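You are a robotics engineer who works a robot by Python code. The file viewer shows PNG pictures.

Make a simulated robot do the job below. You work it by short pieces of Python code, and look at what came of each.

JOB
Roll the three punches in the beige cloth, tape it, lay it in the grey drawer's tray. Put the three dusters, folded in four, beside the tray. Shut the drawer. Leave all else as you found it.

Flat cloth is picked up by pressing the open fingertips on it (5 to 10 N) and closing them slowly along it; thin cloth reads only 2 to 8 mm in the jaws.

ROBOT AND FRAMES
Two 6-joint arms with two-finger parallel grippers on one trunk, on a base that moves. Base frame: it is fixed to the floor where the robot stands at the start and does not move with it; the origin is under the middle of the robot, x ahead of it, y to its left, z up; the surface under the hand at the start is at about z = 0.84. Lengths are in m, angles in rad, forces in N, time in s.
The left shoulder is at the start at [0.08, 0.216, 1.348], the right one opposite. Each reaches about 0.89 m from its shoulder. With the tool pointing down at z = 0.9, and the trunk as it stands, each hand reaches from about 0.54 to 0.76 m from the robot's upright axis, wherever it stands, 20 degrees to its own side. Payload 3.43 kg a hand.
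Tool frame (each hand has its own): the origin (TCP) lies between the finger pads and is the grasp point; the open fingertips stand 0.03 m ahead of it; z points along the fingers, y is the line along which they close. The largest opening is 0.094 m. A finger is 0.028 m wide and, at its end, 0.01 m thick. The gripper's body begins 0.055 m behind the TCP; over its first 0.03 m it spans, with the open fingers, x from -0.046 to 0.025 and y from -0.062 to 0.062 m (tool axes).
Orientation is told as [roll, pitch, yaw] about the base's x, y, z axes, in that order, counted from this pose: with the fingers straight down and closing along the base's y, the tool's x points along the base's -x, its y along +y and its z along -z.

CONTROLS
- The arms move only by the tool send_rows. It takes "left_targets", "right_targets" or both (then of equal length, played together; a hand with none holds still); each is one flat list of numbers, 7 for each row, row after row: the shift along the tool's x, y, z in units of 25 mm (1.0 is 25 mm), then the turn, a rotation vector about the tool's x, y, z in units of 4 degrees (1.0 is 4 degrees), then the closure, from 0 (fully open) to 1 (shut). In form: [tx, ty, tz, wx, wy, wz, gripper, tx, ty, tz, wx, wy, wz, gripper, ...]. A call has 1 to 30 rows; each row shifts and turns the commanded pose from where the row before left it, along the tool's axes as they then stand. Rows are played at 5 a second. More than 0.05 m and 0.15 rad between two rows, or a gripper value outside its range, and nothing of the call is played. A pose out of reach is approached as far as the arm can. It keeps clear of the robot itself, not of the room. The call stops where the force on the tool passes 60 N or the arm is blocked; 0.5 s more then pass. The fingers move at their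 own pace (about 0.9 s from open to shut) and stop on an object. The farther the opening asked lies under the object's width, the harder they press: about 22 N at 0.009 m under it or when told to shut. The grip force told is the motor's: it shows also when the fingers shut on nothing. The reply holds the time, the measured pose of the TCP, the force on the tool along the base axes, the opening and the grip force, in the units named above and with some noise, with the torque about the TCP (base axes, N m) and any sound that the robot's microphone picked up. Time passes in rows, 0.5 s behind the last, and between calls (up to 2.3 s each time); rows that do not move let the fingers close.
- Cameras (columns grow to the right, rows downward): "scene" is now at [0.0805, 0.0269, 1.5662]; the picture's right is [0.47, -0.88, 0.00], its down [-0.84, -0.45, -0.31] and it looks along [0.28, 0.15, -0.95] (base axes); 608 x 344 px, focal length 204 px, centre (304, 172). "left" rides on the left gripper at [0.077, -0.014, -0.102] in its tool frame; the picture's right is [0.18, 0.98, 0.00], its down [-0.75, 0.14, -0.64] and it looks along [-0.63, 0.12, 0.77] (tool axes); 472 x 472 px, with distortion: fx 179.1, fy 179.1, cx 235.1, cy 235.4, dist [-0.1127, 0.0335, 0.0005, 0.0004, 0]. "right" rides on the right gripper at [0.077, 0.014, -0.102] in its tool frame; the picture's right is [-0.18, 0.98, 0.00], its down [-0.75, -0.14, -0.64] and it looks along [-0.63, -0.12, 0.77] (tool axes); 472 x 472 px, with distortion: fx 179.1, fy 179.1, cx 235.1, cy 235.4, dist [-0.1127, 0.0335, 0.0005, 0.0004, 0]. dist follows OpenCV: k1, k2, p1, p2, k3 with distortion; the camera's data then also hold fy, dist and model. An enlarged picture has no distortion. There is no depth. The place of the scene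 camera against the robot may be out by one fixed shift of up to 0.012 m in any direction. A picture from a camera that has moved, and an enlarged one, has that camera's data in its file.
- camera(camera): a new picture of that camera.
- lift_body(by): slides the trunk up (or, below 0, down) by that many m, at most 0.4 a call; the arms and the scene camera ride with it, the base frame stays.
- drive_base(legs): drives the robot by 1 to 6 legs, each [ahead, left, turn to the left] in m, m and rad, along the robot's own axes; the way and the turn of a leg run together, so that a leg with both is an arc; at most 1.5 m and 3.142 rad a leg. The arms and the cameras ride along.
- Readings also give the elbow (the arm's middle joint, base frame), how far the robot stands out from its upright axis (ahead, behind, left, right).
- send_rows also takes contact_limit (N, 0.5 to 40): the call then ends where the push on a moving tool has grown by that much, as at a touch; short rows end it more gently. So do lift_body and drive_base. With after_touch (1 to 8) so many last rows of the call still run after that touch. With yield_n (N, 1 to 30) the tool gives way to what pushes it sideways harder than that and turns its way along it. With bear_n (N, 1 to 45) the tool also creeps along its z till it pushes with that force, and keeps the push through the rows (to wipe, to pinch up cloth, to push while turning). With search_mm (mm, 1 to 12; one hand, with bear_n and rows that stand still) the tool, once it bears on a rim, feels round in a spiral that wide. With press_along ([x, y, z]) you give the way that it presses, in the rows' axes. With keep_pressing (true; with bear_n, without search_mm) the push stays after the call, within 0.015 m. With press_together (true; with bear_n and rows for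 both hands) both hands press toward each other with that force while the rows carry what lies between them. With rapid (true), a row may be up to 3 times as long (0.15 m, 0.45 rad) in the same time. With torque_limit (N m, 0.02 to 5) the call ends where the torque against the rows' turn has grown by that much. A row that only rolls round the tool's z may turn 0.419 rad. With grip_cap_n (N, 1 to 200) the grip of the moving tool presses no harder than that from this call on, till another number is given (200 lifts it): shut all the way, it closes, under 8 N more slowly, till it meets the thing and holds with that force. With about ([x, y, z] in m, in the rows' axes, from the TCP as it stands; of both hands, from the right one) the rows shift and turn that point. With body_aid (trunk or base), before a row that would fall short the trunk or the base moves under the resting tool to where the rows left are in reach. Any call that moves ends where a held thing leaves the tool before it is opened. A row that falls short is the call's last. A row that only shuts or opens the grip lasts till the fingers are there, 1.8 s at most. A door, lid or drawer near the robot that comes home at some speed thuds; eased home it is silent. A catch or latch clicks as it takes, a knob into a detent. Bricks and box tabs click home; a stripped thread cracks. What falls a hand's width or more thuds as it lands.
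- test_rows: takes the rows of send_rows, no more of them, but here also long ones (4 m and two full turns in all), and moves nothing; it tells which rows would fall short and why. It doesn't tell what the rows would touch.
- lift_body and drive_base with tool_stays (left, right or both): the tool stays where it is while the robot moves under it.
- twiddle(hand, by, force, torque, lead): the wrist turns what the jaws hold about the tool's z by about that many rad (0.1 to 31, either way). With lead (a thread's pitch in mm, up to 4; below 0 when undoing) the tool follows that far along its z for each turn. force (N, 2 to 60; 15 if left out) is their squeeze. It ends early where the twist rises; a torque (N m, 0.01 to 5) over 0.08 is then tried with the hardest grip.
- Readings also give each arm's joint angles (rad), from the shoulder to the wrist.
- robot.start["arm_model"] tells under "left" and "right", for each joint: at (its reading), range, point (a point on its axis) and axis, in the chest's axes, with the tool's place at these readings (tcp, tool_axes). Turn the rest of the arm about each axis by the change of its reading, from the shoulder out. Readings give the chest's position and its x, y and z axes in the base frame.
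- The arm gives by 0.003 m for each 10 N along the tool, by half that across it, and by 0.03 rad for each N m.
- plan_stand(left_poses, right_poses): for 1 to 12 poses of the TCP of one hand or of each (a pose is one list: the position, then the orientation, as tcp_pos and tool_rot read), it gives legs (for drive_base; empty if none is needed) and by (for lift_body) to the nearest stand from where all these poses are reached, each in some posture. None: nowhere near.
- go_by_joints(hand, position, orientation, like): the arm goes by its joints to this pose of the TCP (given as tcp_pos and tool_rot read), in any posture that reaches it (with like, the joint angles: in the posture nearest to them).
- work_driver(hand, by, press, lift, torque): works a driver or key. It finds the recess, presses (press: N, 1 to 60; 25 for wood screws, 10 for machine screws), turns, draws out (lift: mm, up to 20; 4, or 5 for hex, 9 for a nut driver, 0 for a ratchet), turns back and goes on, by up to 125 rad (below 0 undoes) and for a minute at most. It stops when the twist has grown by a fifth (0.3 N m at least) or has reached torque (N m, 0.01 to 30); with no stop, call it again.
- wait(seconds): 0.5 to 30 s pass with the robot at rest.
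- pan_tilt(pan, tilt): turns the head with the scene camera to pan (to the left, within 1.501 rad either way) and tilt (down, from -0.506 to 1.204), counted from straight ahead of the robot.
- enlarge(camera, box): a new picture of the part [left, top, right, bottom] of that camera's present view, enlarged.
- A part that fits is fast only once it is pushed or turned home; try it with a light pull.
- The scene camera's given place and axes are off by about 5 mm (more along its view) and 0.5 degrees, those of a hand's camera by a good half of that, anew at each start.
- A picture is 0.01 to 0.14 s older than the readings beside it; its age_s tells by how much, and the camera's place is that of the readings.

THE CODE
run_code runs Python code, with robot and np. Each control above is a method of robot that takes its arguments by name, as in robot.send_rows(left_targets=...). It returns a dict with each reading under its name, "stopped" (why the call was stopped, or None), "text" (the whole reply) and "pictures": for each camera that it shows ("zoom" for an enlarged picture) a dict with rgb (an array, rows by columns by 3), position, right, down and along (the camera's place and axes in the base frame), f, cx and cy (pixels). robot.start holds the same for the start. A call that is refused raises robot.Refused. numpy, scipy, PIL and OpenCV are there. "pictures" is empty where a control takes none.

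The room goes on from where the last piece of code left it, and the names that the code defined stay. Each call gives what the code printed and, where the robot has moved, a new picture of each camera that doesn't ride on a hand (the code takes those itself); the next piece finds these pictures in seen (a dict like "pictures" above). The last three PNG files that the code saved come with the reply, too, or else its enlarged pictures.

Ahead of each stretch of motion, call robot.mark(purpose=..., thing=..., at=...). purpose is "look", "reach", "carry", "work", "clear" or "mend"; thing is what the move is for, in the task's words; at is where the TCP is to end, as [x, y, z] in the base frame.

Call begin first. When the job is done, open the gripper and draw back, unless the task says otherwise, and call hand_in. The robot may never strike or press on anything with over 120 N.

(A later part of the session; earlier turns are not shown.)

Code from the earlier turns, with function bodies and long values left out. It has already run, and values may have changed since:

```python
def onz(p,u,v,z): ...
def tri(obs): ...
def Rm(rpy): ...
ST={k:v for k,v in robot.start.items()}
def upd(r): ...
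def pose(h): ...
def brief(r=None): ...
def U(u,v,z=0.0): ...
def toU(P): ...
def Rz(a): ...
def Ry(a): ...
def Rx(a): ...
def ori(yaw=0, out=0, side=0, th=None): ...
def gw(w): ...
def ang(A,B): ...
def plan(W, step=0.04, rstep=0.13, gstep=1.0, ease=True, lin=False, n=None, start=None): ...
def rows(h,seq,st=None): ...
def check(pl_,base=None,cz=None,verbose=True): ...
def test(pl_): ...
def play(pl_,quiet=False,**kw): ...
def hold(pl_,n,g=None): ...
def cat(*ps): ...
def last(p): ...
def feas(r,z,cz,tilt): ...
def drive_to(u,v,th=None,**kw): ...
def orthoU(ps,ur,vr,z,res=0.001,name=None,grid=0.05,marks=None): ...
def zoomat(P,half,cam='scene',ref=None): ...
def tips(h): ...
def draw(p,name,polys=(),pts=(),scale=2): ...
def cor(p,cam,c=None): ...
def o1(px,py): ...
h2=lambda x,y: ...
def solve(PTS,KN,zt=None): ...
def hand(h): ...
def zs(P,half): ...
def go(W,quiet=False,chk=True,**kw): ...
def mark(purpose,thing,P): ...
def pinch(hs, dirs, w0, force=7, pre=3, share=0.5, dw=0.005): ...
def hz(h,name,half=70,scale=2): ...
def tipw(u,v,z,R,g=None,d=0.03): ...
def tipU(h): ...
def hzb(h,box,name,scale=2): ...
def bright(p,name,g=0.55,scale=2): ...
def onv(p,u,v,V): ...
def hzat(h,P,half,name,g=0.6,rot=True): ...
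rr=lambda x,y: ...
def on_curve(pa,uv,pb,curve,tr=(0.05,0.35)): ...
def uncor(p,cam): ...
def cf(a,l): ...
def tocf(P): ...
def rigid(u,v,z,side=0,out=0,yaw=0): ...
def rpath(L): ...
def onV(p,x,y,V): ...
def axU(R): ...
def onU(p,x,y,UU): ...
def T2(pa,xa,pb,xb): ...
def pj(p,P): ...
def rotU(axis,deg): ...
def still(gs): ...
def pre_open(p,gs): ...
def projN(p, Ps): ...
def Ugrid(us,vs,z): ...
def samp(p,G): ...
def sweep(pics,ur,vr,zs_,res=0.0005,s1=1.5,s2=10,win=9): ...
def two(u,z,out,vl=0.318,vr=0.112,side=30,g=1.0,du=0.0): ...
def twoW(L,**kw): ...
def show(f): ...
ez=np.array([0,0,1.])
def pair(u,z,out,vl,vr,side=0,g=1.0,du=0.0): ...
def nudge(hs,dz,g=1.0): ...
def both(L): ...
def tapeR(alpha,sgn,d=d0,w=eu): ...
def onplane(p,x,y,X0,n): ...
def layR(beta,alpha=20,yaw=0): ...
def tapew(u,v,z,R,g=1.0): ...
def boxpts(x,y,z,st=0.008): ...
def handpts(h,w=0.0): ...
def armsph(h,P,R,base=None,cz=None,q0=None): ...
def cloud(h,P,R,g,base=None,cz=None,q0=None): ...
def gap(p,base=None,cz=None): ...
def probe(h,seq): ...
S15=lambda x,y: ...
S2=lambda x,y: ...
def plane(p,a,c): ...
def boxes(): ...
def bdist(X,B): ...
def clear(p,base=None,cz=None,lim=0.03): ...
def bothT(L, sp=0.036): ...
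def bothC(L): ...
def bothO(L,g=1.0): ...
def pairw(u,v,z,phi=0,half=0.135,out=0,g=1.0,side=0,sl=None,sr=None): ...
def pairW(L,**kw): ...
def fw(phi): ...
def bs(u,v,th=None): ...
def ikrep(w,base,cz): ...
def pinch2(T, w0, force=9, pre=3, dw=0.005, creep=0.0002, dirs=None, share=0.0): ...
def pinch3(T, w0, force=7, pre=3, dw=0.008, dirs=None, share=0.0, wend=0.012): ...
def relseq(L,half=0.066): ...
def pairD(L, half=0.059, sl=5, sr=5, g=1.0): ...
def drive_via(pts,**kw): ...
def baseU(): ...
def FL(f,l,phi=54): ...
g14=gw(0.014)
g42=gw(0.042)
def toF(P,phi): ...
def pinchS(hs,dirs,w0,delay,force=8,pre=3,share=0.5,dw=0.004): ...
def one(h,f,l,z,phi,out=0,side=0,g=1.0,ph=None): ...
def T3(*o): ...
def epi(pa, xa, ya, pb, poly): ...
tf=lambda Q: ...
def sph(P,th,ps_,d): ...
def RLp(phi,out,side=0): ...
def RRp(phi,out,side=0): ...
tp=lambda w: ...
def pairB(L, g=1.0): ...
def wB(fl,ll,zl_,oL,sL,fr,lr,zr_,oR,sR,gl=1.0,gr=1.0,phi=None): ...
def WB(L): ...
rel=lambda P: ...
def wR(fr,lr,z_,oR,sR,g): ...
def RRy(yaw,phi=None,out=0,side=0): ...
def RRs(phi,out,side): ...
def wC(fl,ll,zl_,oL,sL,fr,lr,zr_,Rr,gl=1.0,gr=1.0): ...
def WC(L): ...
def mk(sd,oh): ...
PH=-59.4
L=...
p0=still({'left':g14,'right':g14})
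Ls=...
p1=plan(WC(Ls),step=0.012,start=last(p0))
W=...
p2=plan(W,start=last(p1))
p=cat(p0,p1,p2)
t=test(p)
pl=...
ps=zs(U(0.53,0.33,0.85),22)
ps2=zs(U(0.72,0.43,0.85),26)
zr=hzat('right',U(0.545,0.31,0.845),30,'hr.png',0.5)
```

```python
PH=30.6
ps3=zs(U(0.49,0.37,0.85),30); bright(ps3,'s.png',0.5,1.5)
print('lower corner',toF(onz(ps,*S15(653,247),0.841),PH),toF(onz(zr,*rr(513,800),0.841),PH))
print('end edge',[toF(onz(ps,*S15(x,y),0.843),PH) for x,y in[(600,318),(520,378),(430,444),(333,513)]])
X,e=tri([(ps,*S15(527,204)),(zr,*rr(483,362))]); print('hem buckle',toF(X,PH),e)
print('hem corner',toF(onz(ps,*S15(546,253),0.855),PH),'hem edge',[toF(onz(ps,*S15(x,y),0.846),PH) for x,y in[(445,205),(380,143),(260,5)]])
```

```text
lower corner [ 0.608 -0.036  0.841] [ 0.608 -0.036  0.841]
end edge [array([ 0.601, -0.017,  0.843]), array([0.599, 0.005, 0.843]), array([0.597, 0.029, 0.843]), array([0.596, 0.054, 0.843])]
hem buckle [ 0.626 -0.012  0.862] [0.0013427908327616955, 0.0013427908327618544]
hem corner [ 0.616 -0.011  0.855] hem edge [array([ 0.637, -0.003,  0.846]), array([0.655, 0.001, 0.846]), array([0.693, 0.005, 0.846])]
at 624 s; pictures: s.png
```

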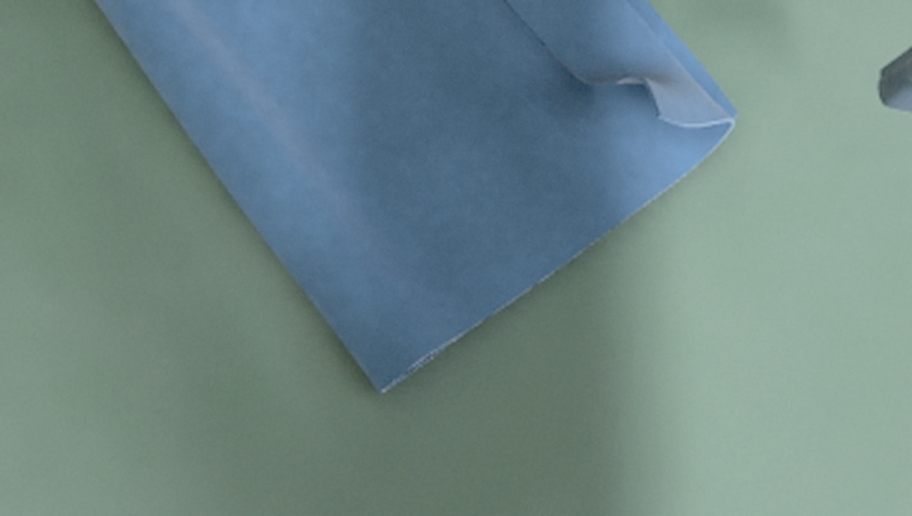

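```python
X,e=tri([(ps3,*S15(383,392)),(pl,*h2(304,497))]); print('fold corner',toF(X,PH),e,toF(onz(ps3,*S15(383,392),0.846),PH))
print([toF(onz(ps3,*S15(x,y),0.843),PH) for x,y in[(440,350),(520,296),(600,240),(680,180),(720,143)]],[toF(onz(ps3,*S15(x,y),0.847),PH) for x,y in[(300,285),(200,150),(97,0)]])
Wt={'left':[one('left',0.612,0.085,0.862,33,0.6,0,g42)],'right':[one('right',0.617,-0.055,0.885,33,0.6,0,g42)]}
p=plan(Wt); check(p); gap(p); t=test(p)
for lr,sL in[(0.012,14),(0.012,18),(0.0,12)]:
    q={'left':[one('left',0.63,0.088,0.851,33,0.6,sL,1.0)],'right':[one('right',0.617,lr,0.843,33,0.6,0,g42)]}; print(lr,sL); gap(q); test(cat(p,q))
```

```text
fold corner [0.594 0.094 0.84 ] [0.0002308175880172037, 0.0002308175880172629] [0.593 0.096 0.846]
[array([0.595, 0.075, 0.843]), array([0.596, 0.048, 0.843]), array([0.598, 0.02 , 0.843]), array([ 0.6  , -0.01 ,  0.843]), array([ 0.603, -0.026,  0.843])] [array([0.629, 0.099, 0.847]), array([0.675, 0.102, 0.847]), array([0.727, 0.104, 0.847])]
left 7 rows; worst 0.0 qmin [-0.89  0.08  0.    1.45 -0.05 -1.72 -1.13] qmax [-0.53  0.18  0.    1.79 -0.01 -1.64 -0.11] elbow zmin 1.104
right 7 rows; worst 0.0 qmin [ 0.04 -0.13  0.    1.79  0.01 -1.75 -2.18] qmax [ 0.13 -0.04  0.    1.99  0.05 -1.74 -1.62] elbow zmin 1.098
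gap hand-hand 0.048 hand-arm 0.052 arm-arm 0.022 | lowest L 0.862 R 0.885 rows [6 6 6 6 6]
every row is in reach
0.012 14
gap hand-hand 0.010 hand-arm 0.027 arm-arm 0.032 | lowest L 0.848 R 0.843 rows [0 0 0 0 0]
every row is in reach
0.012 18
gap hand-hand 0.018 hand-arm 0.037 arm-arm 0.046 | lowest L 0.847 R 0.843 rows [0 0 0 0 0]
every row is in reach
0.0 12
gap hand-hand 0.018 hand-arm 0.033 arm-arm 0.034 | lowest L 0.848 R 0.843 rows [0 0 0 0 0]
every row is in reach
at 624 s; pictures: scene
```

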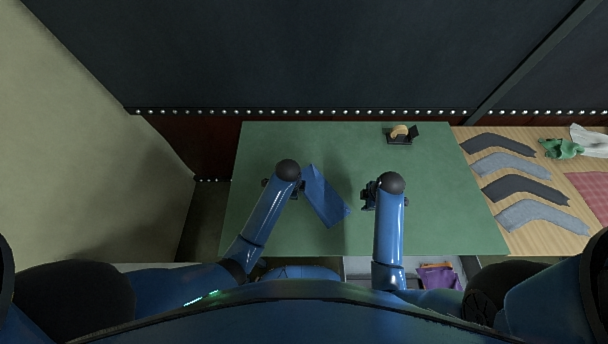

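```python
g40=gw(0.040)
Wt={'left':[one('left',0.66,0.12,0.895,22,4,1,g40),one('left',0.6115,0.0875,0.862,33,0.6,0,g40),one('left',0.6105,0.087,0.8445,33,0.6,0,g40)],
    'right':[one('right',0.605,-0.07,0.905,18,3,1,g42),one('right',0.617,-0.06,0.89,33,0.6,0,g42),one('right',0.617,-0.058,0.885,33,0.6,0,g42)]}
p=plan(Wt,step=0.03); check(p); gap(p); t=test(p)
if 'every row' in t['text']:
    mark('reach','blue duster',p['left'][-1][0]); r=play(p)
    zl=hzat('left',U(*tipU('left')),80,'hl.png',0.5); zr=hzat('right',U(0.53,0.33,0.845),80,'hr.png',0.5)
    print(toF(U(*tipU('left')),PH))
```

```text
left 8 rows; worst 0.0 qmin [-0.89  0.06  0.    1.4  -0.06 -1.74 -1.13] qmax [-0.53  0.18  0.    1.81 -0.01 -1.58 -0.11] elbow zmin 1.103
right 8 rows; worst 0.0 qmin [ 0.05 -0.12  0.    1.79  0.01 -1.77 -2.19] qmax [ 0.14 -0.03  0.    1.99  0.05 -1.74 -1.62] elbow zmin 1.098
gap hand-hand 0.053 hand-arm 0.057 arm-arm 0.027 | lowest L 0.844 R 0.885 rows [7 7 6 7 7]
every row is in reach
t=625.9 stop=None base=[0.067, 0.5071, 0.14] chestz=1.4623
 left: p=[0.4242, 0.4462, 0.8738] rot=[0.017, -0.002, -0.864] F=[0.9, 0.9, 0.2] w=0.0388 g=0.1 q=[-0.899, 0.171, 0.0, 1.414, -0.017, -1.581, -0.101]
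 right: p=[0.5206, 0.3372, 0.9154] rot=[-0.01, 0.0, 2.283] F=[-0.8, -1.5, -0.5] w=0.042 g=0.1 q=[0.044, -0.04, 0.0, 1.796, 0.007, -1.745, -2.19]
  | left joints allow a turn about the tool's z of: [2.793, -2.967]
  | right joints allow a turn about the tool's z of: [5.061, -0.698]
[0.61  0.087 0.844]
at 626 s; pictures: scene, hl.png, hr.png
```

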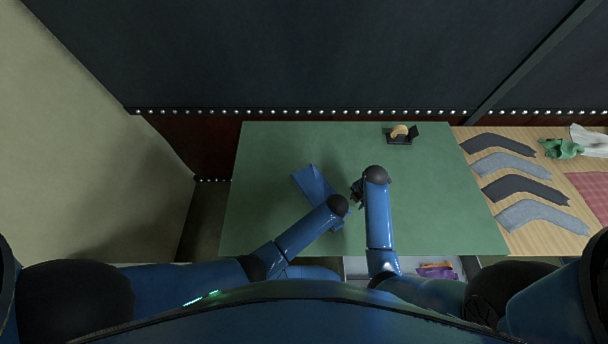

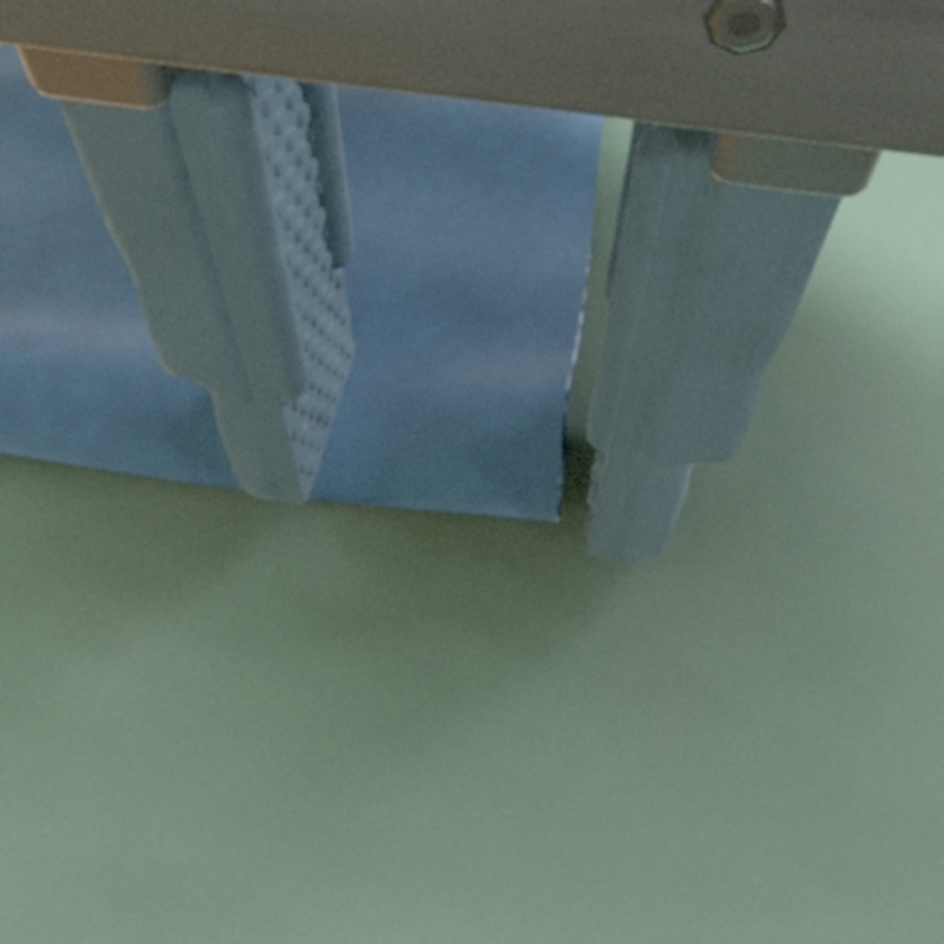

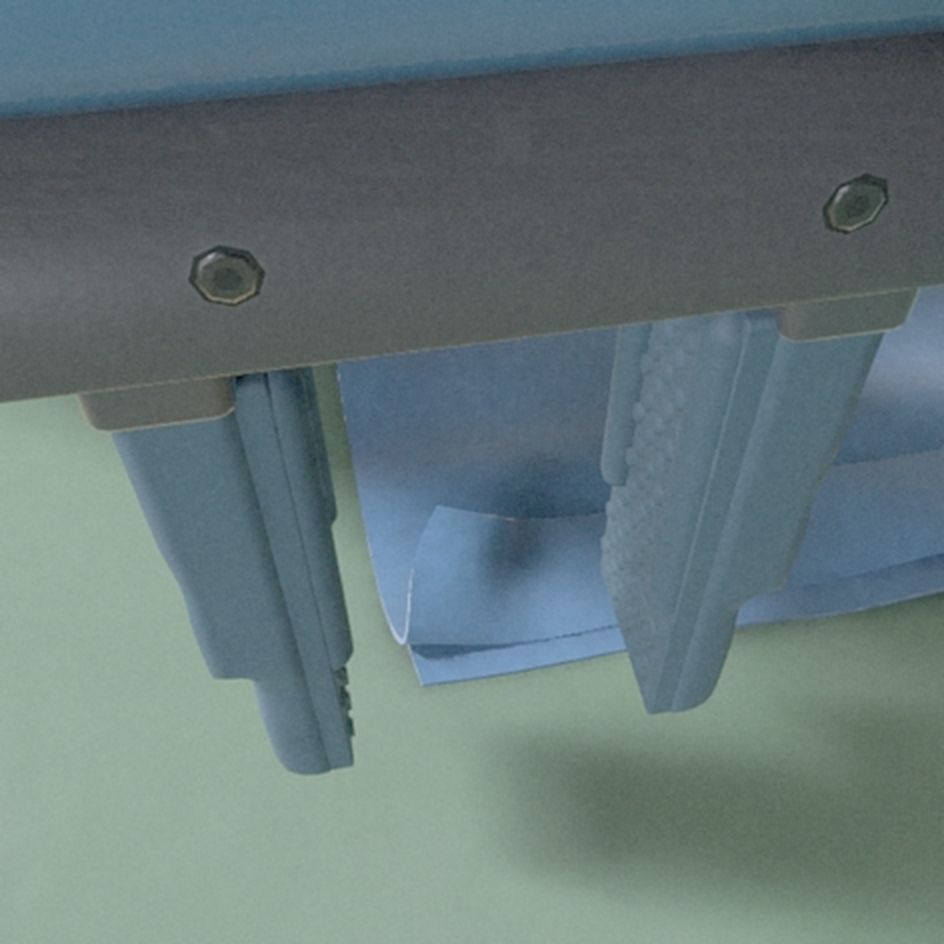

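```python
def firm(h,dz=0.0055):
    P,R=pose(h)
    if ST[h+'_gripper_force']>14: s=[(P+ez*dz,R,1.0)]*2
    else: s=[(P+ez*dz,R,1.0),(P+ez*dz,R,gw(max(0.0085,ST[h+'_width']+0.004))),(P+ez*dz,R,1.0),(P+ez*dz,R,1.0)]
    return play({h:s},grip_cap_n=200)
d=U(*fw(33),0)
mark('work','blue duster',pose('left')[0]+d*0.018)
r=pinchS(['left'],[d],0.040,[0]); r=firm('left',0.006)
zl=hzat('left',U(*tipU('left')),80,'hl.png',0.5); zr=hzat('right',U(0.53,0.33,0.845),80,'hr.png',0.5)
print(toF(U(*tipU('left')),PH))
```

```text
t=628.8 stop=None base=[0.0669, 0.5071, 0.14] chestz=1.4623
 left: p=[0.4385, 0.4576, 0.8719] rot=[0.018, -0.005, -0.862] F=[0.9, -1.0, 8.0] w=0.0036 g=22.1 q=[-0.855, 0.178, 0.0, 1.398, -0.016, -1.569, -0.143]
 right: p=[0.5198, 0.3368, 0.9156] rot=[-0.012, 0.0, 2.281] F=[-0.1, -1.0, -0.8] w=0.042 g=0.0 q=[0.045, -0.042, 0.0, 1.796, 0.007, -1.745, -2.189]
  | left joints allow a turn about the tool's z of: [2.793, -3.142]
t=629.5 stop=None base=[0.067, 0.5071, 0.14] chestz=1.4623
 left: p=[0.4386, 0.4584, 0.8745] rot=[0.019, 0.0, -0.862] F=[0.9, 0.7, -0.8] w=0.0036 g=22.3 q=[-0.855, 0.178, 0.0, 1.407, -0.019, -1.581, -0.143]
 right: p=[0.5203, 0.337, 0.9156] rot=[-0.012, 0.0, 2.281] F=[-0.1, -1.1, -1.7] w=0.042 g=0.0 q=[0.045, -0.042, 0.0, 1.798, 0.007, -1.745, -2.189]
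  | left joints allow a turn about the tool's z of: [2.793, -3.142]
[0.629 0.087 0.845]
at 629 s; pictures: scene, hl.png, hr.png
```

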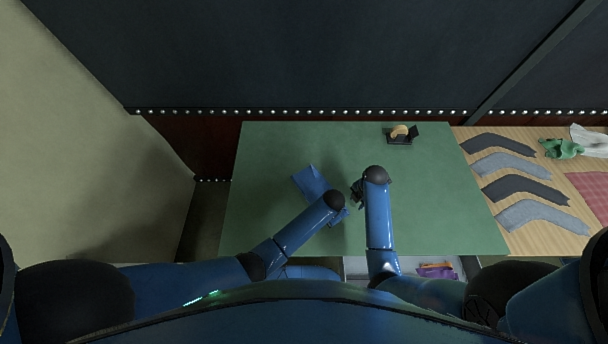

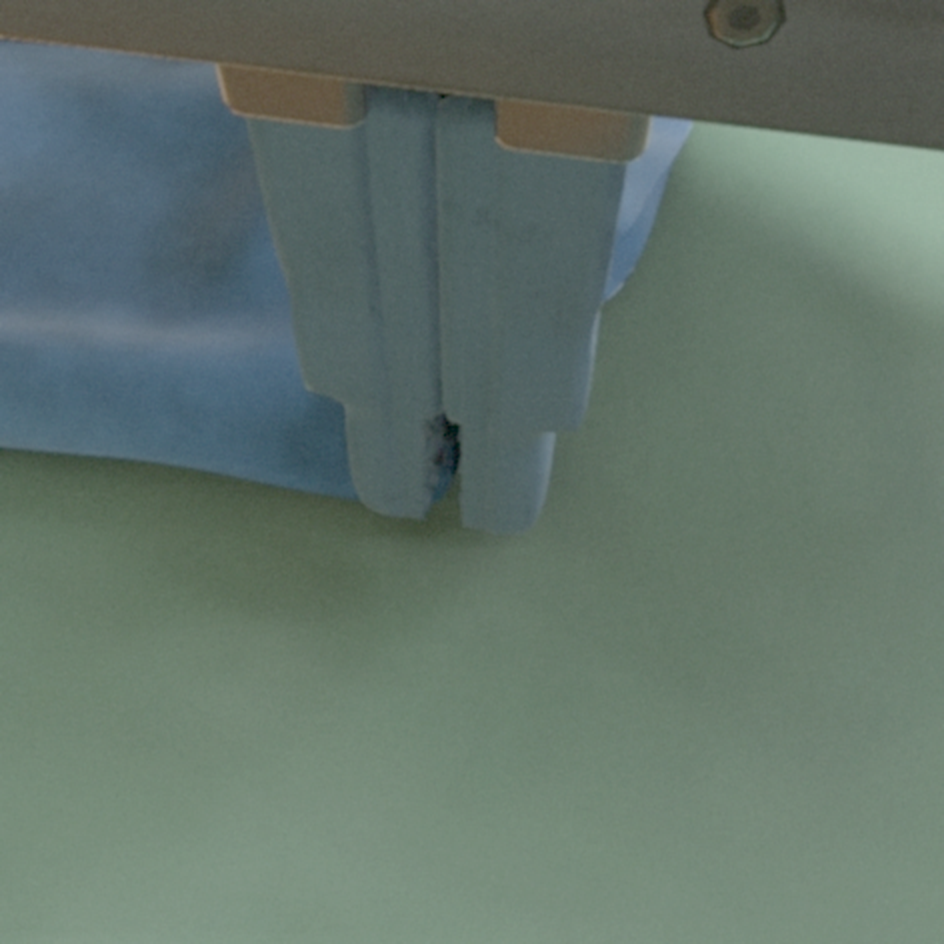

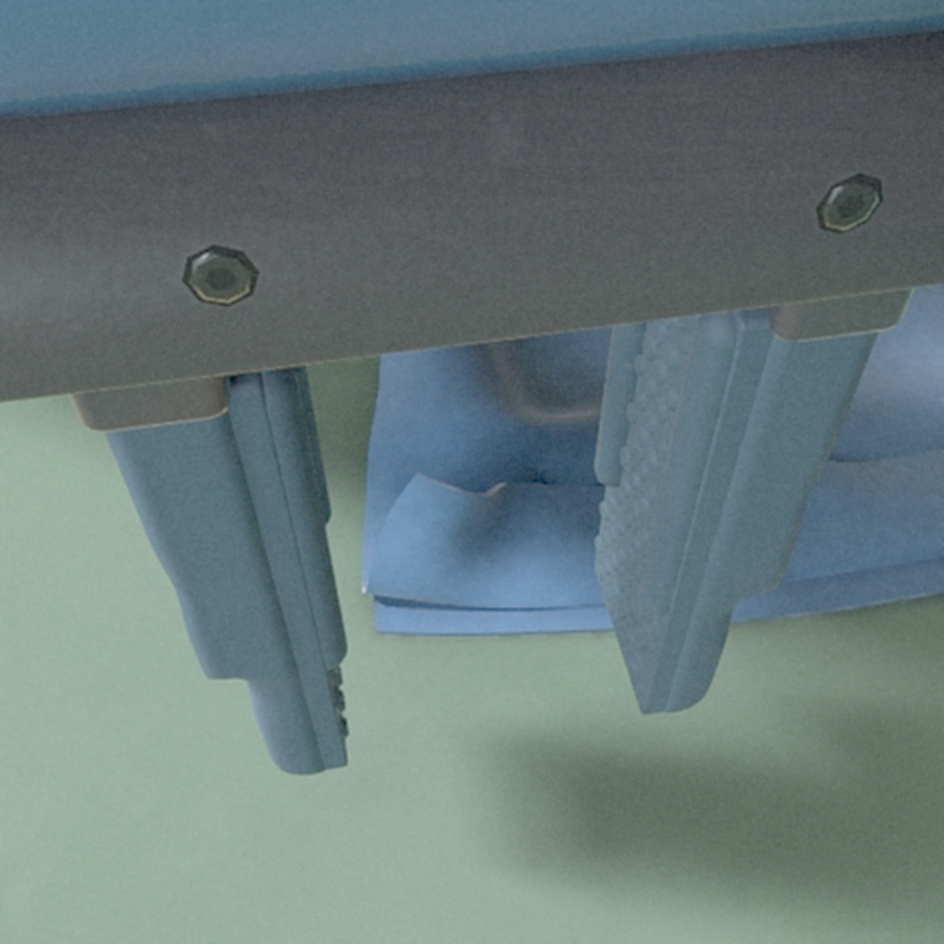

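```python
print('lower corner',toF(onz(zr,*rr(377,633),0.841),PH),'crease',toF(onz(zr,*rr(368,594),0.847),PH),[toF(onz(zr,*rr(417,474),z_),PH) for z_ in(0.85,0.86)])
zr_prev=zr
Wt={'left':[one('left',0.628,0.088,0.850,33,0.6,13,1.0),one('left',0.627,0.088,0.853,33,0.6,25,1.0)],
    'right':[one('right',0.612,-0.03,0.885,33,0.6,0,g42),one('right',0.603,0.018,0.876,33,0.6,0,g42)]}
p=plan(Wt,step=0.025,rstep=0.1); check(p); gap(p); t=test(p)
q={'left':[last(p)['left']],'right':[one('right',0.601,0.023,0.8465,33,0.6,0,g42)]}; gap(q); t2=test(cat(p,q))
```

```text
lower corner [ 0.602 -0.022  0.841] crease [ 0.601 -0.016  0.847] [array([0.614, 0.013, 0.85 ]), array([0.613, 0.004, 0.86 ])]
left 6 rows; worst 0.0 qmin [-0.85 -0.09  0.    1.44 -0.01 -1.54 -0.21] qmax [-0.81  0.16  0.    1.67  0.08 -1.16 -0.15] elbow zmin 1.098
right 6 rows; worst 0.0 qmin [-0.14 -0.17  0.    1.8   0.   -1.75 -2.18] qmax [ 0.04 -0.04  0.    1.89  0.01 -1.71 -2.  ] elbow zmin 1.098
gap hand-hand 0.029 hand-arm 0.057 arm-arm 0.044 | lowest L 0.845 R 0.876 rows [5 5 0 0 5]
every row is in reach
gap hand-hand 0.021 hand-arm 0.044 arm-arm 0.059 | lowest L 0.847 R 0.846 rows [0 0 0 0 0]
every row is in reach
at 629 s; pictures: scene
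```

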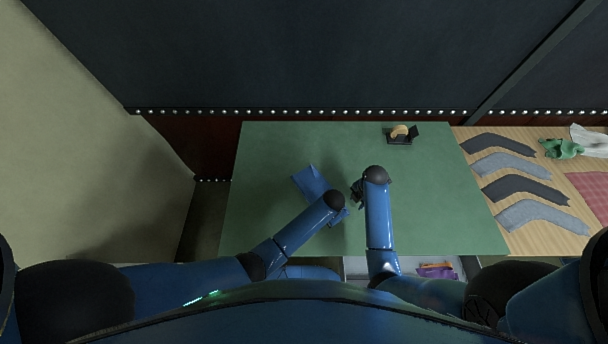

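```python
mark('mend','blue duster',p['right'][-1][0]); r=play(p)
zr=hzat('right',U(*FL(0.62,0.0,PH),0.85),70,'hr.png',0.5); zl=hzat('left',U(*FL(0.61,0.04,PH),0.85),70,'hl.png',0.5)
ps=zs(U(*FL(0.62,0.02,PH),0.85),30); bright(ps,'s.png',0.5,1.5)
```

```text
t=631.1 stop=None base=[0.0669, 0.5071, 0.14] chestz=1.4623
 left: p=[0.4293, 0.4678, 0.8804] rot=[0.004, -0.433, -0.857] F=[2.0, 2.0, 0.0] w=0.0036 g=22.0 q=[-0.806, -0.094, 0.0, 1.682, 0.08, -1.162, -0.202]
 right: p=[0.4614, 0.3871, 0.9056] rot=[-0.012, 0.002, 2.281] F=[-0.1, -1.8, -0.6] w=0.042 g=0.1 q=[-0.147, -0.178, 0.0, 1.901, 0.003, -1.712, -1.998]
  | left joints allow a turn about the tool's z of: [2.793, -3.142]
  | right joints allow a turn about the tool's z of: [4.887, -0.873]
at 631 s; pictures: scene, hr.png, hl.png, s.png
```

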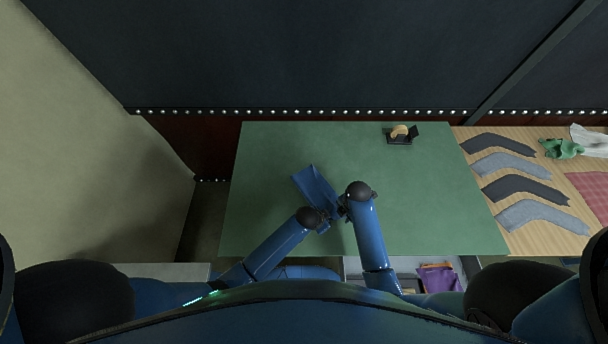

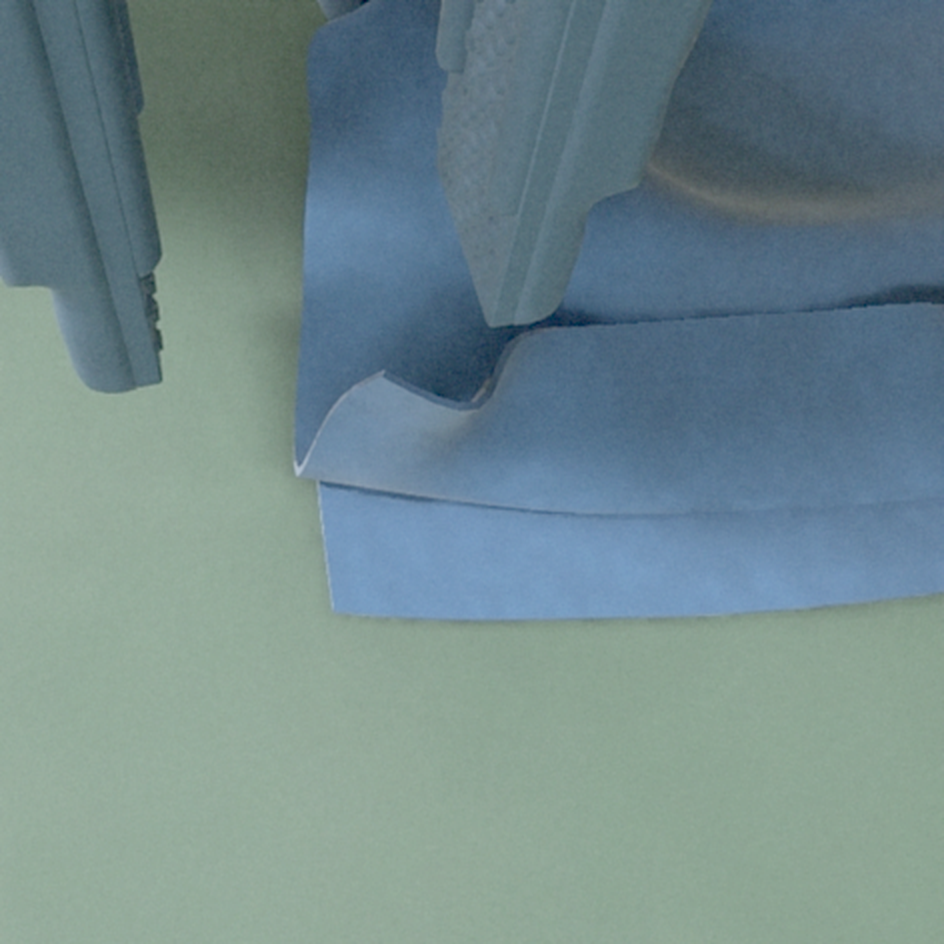

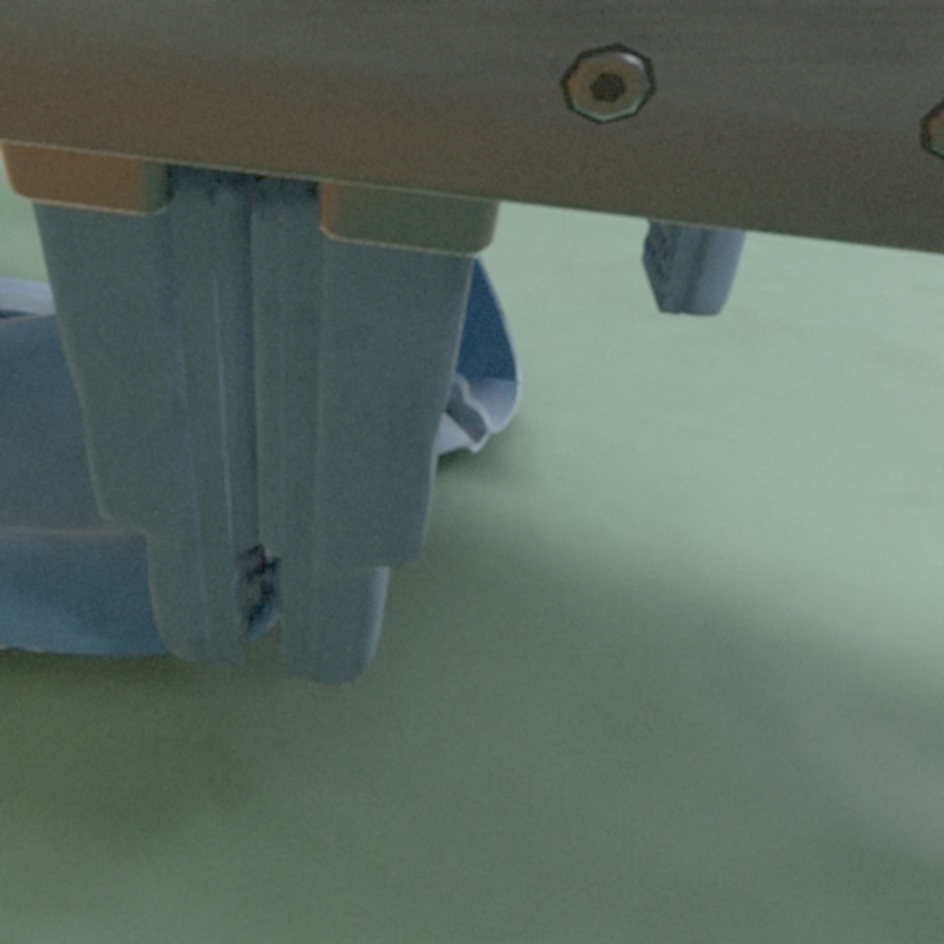

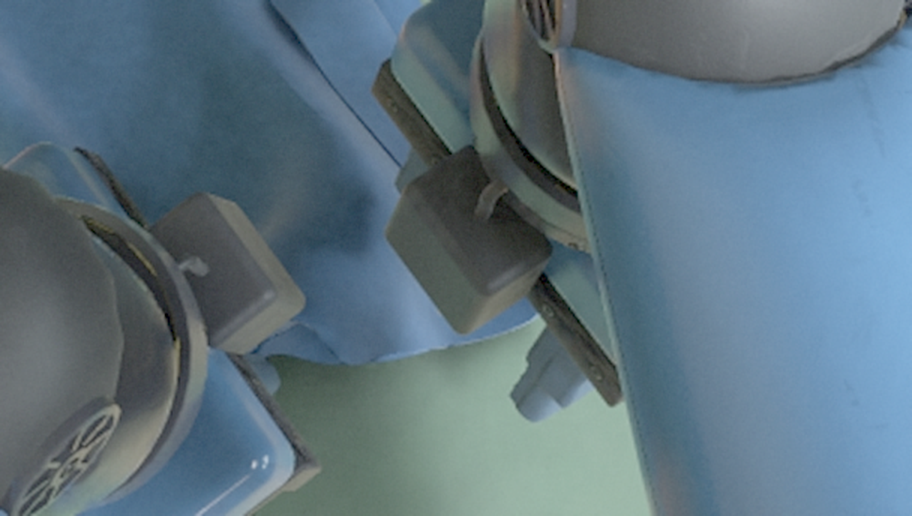

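```python
X,e=tri([(zr,*rr(298,472)),(zl,*rr(520,383))]); print('crease end',toF(X,PH),e)
r_=epi(zr,*rr(384,372),zl,[rr(518,370),rr(505,320),rr(490,285),rr(476,258),rr(455,225),rr(430,200)]); print('corner',toF(U(*r_[0]),PH),r_[1:])
print('lower corner',toF(onz(zr,*rr(334,612),0.841),PH),toF(onz(zr,*rr(320,483),0.841),PH),'lower side',toF(onz(zr,*rr(600,619),0.841),PH))
for z_ in(0.846,0.853,0.86,0.868): print(z_,'corner',toF(onz(zr,*rr(384,372),z_),PH)[:2],'wave',toF(onz(zr,*rr(475,405),z_),PH)[:2],'flat edge',toF(onz(zr,*rr(530,332),z_),PH)[:2],toF(onz(zr,*rr(700,318),z_),PH)[:2],'crease',toF(onz(zr,*rr(560,513),z_),PH)[:2])
print('top end edge',[toF(onz(zr,*rr(x,y),0.845),PH) for x,y in[(300,380),(305,230),(310,50)]])
print(toF(U(*tipU('right')),PH))
```

```text
crease end [0.598 0.001 0.846] [0.0001141235694924674, 0.00011412356949246933]
corner [0.61  0.003 0.871] (0.0, array([351., 515.]))
lower corner [ 0.601 -0.018  0.841] [0.602 0.001 0.841] lower side [ 0.638 -0.024  0.841]
0.846 corner [0.614 0.015] wave [0.627 0.007] flat edge [0.639 0.018] [0.667 0.017] crease [ 0.635 -0.01 ]
0.853 corner [0.613 0.011] wave [0.625 0.004] flat edge [0.636 0.015] [0.663 0.013] crease [ 0.633 -0.013]
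0.86 corner [0.612 0.008] wave [0.624 0.001] flat edge [0.634 0.011] [0.66 0.01] crease [ 0.631 -0.015]
0.868 corner [0.611 0.004] wave [ 0.622 -0.002] flat edge [0.632 0.007] [0.656 0.006] crease [ 0.629 -0.017]
top end edge [array([0.601, 0.016, 0.845]), array([0.606, 0.043, 0.845]), array([0.613, 0.084, 0.845])]
[0.602 0.017 0.876]
at 631 s; pictures: none, as the robot has not moved
```

```python
def rf(fi,lo,z_,g=g42): return one('right',fi-0.021,lo+0.014,z_,33,0.6,0,g)
Wt={'right':[rf(0.615,0.011,0.868),rf(0.614,0.010,0.856),rf(0.620,-0.004,0.853),rf(0.629,-0.018,0.8505),rf(0.638,-0.031,0.848),rf(0.640,-0.033,0.8465)]}
p=plan(Wt,step=0.009); gap(p); t=test(p)
if 'every row' in t['text']:
    mark('mend','blue duster',p['right'][-1][0]); r=play(p)
    zr=hzat('right',U(*FL(0.63,-0.01,PH),0.85),90,'hr.png',0.5)
    ps=zs(U(*FL(0.68,0.01,PH),0.85),40); bright(ps,'s.png',0.5,1.5)
```

```text
gap hand-hand 0.019 hand-arm 0.048 arm-arm 0.060 | lowest L 0.847 R 0.846 rows [2 2 2 0 9]
every row is in reach
t=633.5 stop=None base=[0.067, 0.5071, 0.14] chestz=1.4623
 left: p=[0.4292, 0.4678, 0.8802] rot=[0.004, -0.431, -0.859] F=[2.0, 2.3, 0.2] w=0.0036 g=22.2 q=[-0.806, -0.093, 0.0, 1.681, 0.08, -1.164, -0.202]
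 right: p=[0.4977, 0.3693, 0.8766] rot=[-0.012, 0.0, 2.281] F=[-3.9, 0.0, 0.0] w=0.042 g=0.2 q=[-0.061, -0.091, 0.0, 1.726, 0.007, -1.625, -2.084]
  | right joints allow a turn about the tool's z of: [5.061, -0.873]
at 634 s; pictures: scene, hr.png, s.png
```

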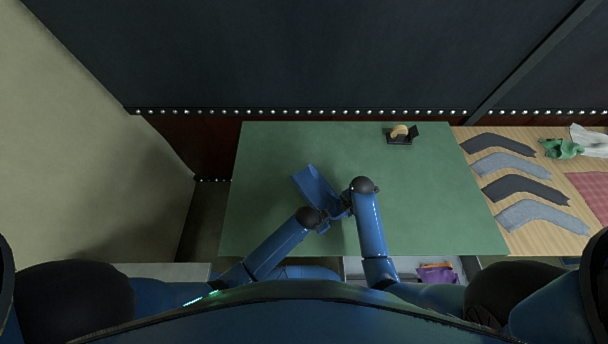

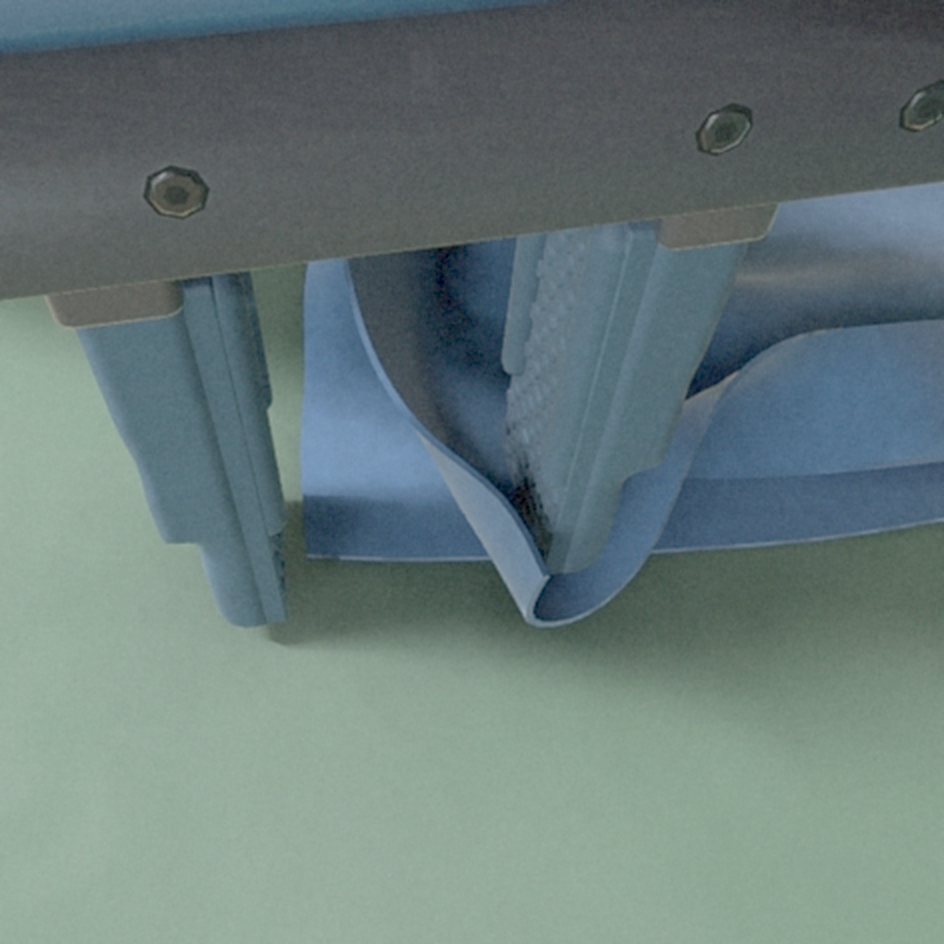

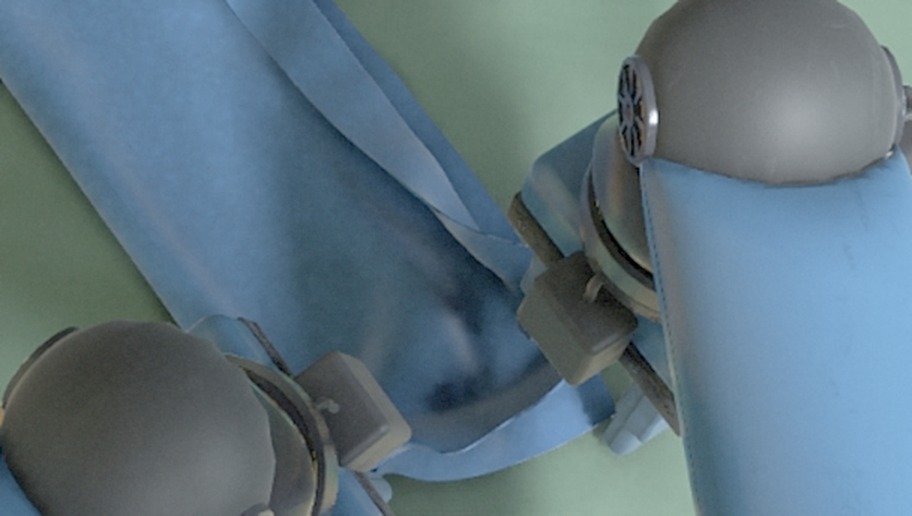

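```python
print('lower corner',toF(onz(zr,*rr(307,556),0.841),PH),toF(onz(zr,*rr(302,400),0.841),PH),toF(U(*tipU('right')),PH))
p=plan({'right':[rf(0.6395,-0.028,0.844)]},n=2); mark('work','blue duster',p['right'][-1][0]+d*0.019); play(p,quiet=True)
r=pinchS(['right'],[d],0.042,[0],pre=2); r=firm('right',0.006)
zr=hzat('right',U(*FL(0.63,-0.01,PH),0.85),90,'hr.png',0.5)
ps=zs(U(*FL(0.68,0.01,PH),0.85),40); bright(ps,'s.png',0.5,1.5)
print(toF(U(*tipU('right')),PH),toF(U(*tipU('left')),PH))
```

```text
lower corner [ 0.603 -0.019  0.841] [0.604 0.017 0.841] [ 0.62  -0.019  0.847]
t=637.4 stop=None base=[0.0669, 0.5071, 0.14] chestz=1.4624
 left: p=[0.4282, 0.4679, 0.8806] rot=[0.005, -0.433, -0.859] F=[1.9, 2.3, 0.2] w=0.0036 g=22.3 q=[-0.806, -0.093, 0.0, 1.681, 0.08, -1.164, -0.202]
 right: p=[0.5078, 0.3851, 0.8722] rot=[-0.009, 0.002, 2.285] F=[-5.4, -4.6, 10.5] w=0.0036 g=22.4 q=[-0.101, -0.051, 0.0, 1.669, 0.003, -1.611, -2.047]
  | right joints allow a turn about the tool's z of: [5.061, -0.873]
t=638.0 stop=None base=[0.0671, 0.5071, 0.14] chestz=1.4621
 left: p=[0.4297, 0.4679, 0.8801] rot=[0.003, -0.431, -0.859] F=[1.4, 2.0, 0.0] w=0.0036 g=21.9 q=[-0.806, -0.093, 0.0, 1.682, 0.08, -1.164, -0.202]
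 right: p=[0.5085, 0.3851, 0.8737] rot=[-0.007, -0.003, 2.285] F=[-1.6, -2.1, -0.9] w=0.0032 g=22.0 q=[-0.101, -0.051, 0.0, 1.677, 0.005, -1.621, -2.047]
  | right joints allow a turn about the tool's z of: [5.061, -0.873]
[ 0.638 -0.013  0.844] [0.628 0.088 0.853]
at 638 s; pictures: scene, hr.png, s.png
```

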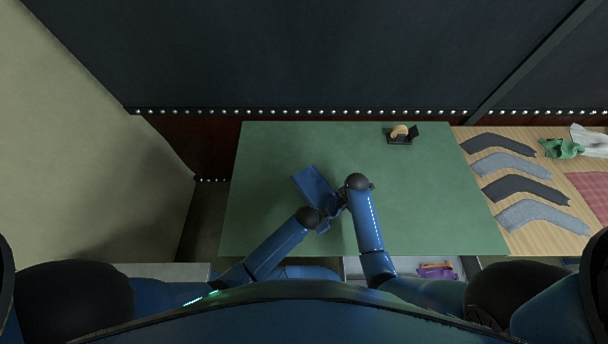

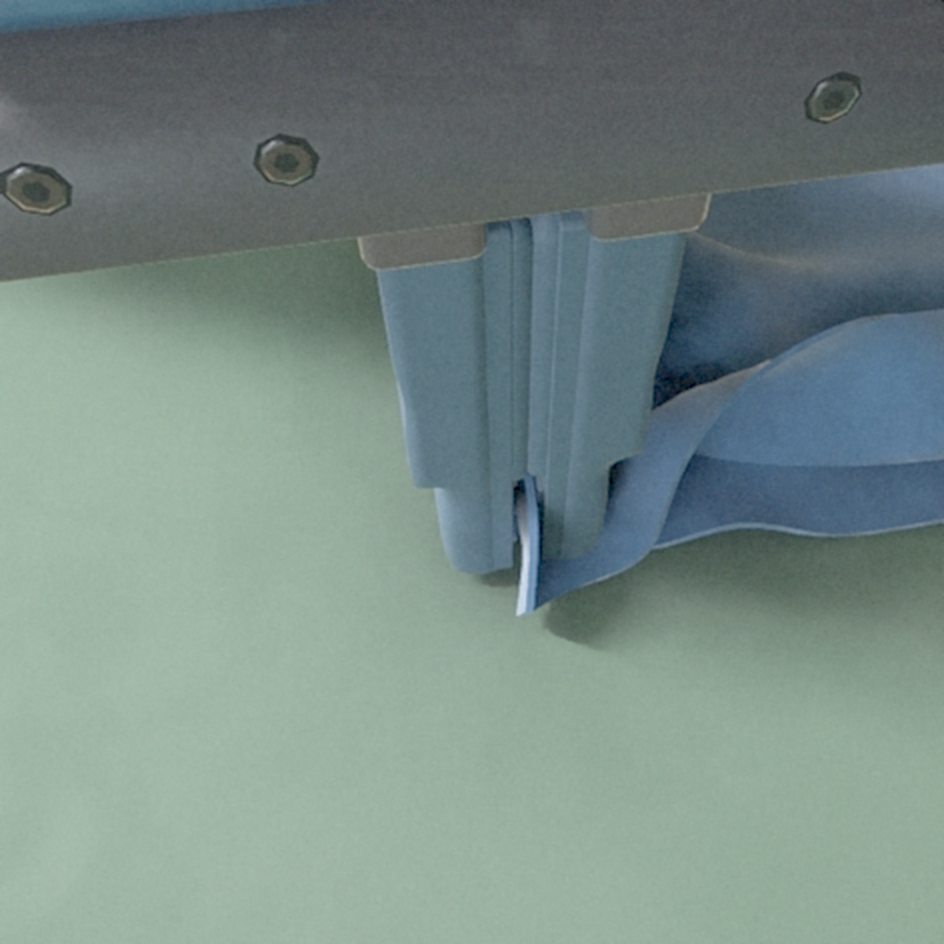

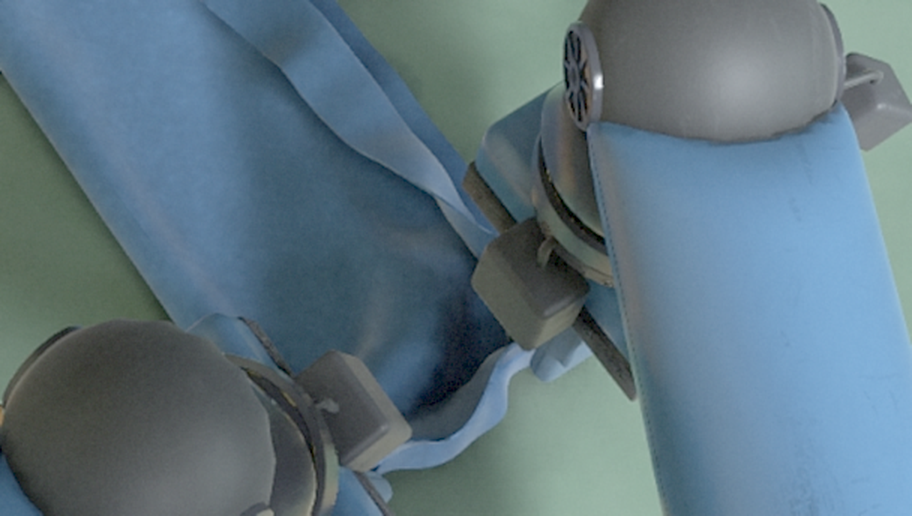

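```python
c0=toU((U(*tipU('left'))+U(*tipU('right')))/2); print(c0)
kwB=dict(half=0.0535,sl=10,sr=8)
L=[(c0[0]+0.006,c0[1]+0.004,0.875,35,3,0,-0.004,{'half':0.052,'sl':18,'sr':4}),(c0[0]+0.02,c0[1]+0.014,0.925,31,9,0,0,{'sl':12,'sr':8})]
p=plan(pairD(L,**kwB),step=0.025); check(p); gap(p); t=test(p)
if 'every row' in t['text']:
    mark('carry','blue duster',p['left'][-1][0]); r=play(p)
    zr=hzat('right',U(*tipU('right')),130,'hr.png',0.5); zl=hzat('left',U(*tipU('left')),130,'hl.png',0.5)
    ps=zs(U(0.6,0.43,0.87),55); bright(ps,'s.png',0.5,1.5)
```

```text
[0.526 0.354 0.848]
left 5 rows; worst 0.0 qmin [-0.83 -0.06  0.    1.69 -0.11 -1.61 -0.23] qmax [-0.81  0.04  0.    1.8   0.05 -1.25 -0.15] elbow zmin 1.098
right 5 rows; worst 0.0 qmin [-0.07 -0.04  0.    1.7   0.04 -1.8  -2.12] qmax [ 0.01 -0.02  0.    1.89  0.21 -1.65 -2.08] elbow zmin 1.099
gap hand-hand 0.053 hand-arm 0.073 arm-arm 0.067 | lowest L 0.856 R 0.854 rows [4 3 3 0 0]
every row is in reach
t=639.4 stop=None base=[0.067, 0.5071, 0.14] chestz=1.4623
 left: p=[0.4488, 0.4826, 0.9548] rot=[0.162, -0.213, -0.923] F=[2.1, 2.0, -1.5] w=0.0036 g=21.9 q=[-0.841, 0.026, 0.0, 1.822, -0.113, -1.606, -0.218]
 right: p=[0.5233, 0.3908, 0.9548] rot=[-0.157, -0.14, 2.265] F=[-2.0, -1.0, -2.8] w=0.0032 g=22.0 q=[0.005, -0.031, 0.0, 1.897, 0.206, -1.799, -2.07]
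  | left joints allow a turn about the tool's z of: [2.793, -3.142]
  | right joints allow a turn about the tool's z of: [5.061, -0.873]
at 639 s; pictures: scene, hr.png, hl.png, s.png
```

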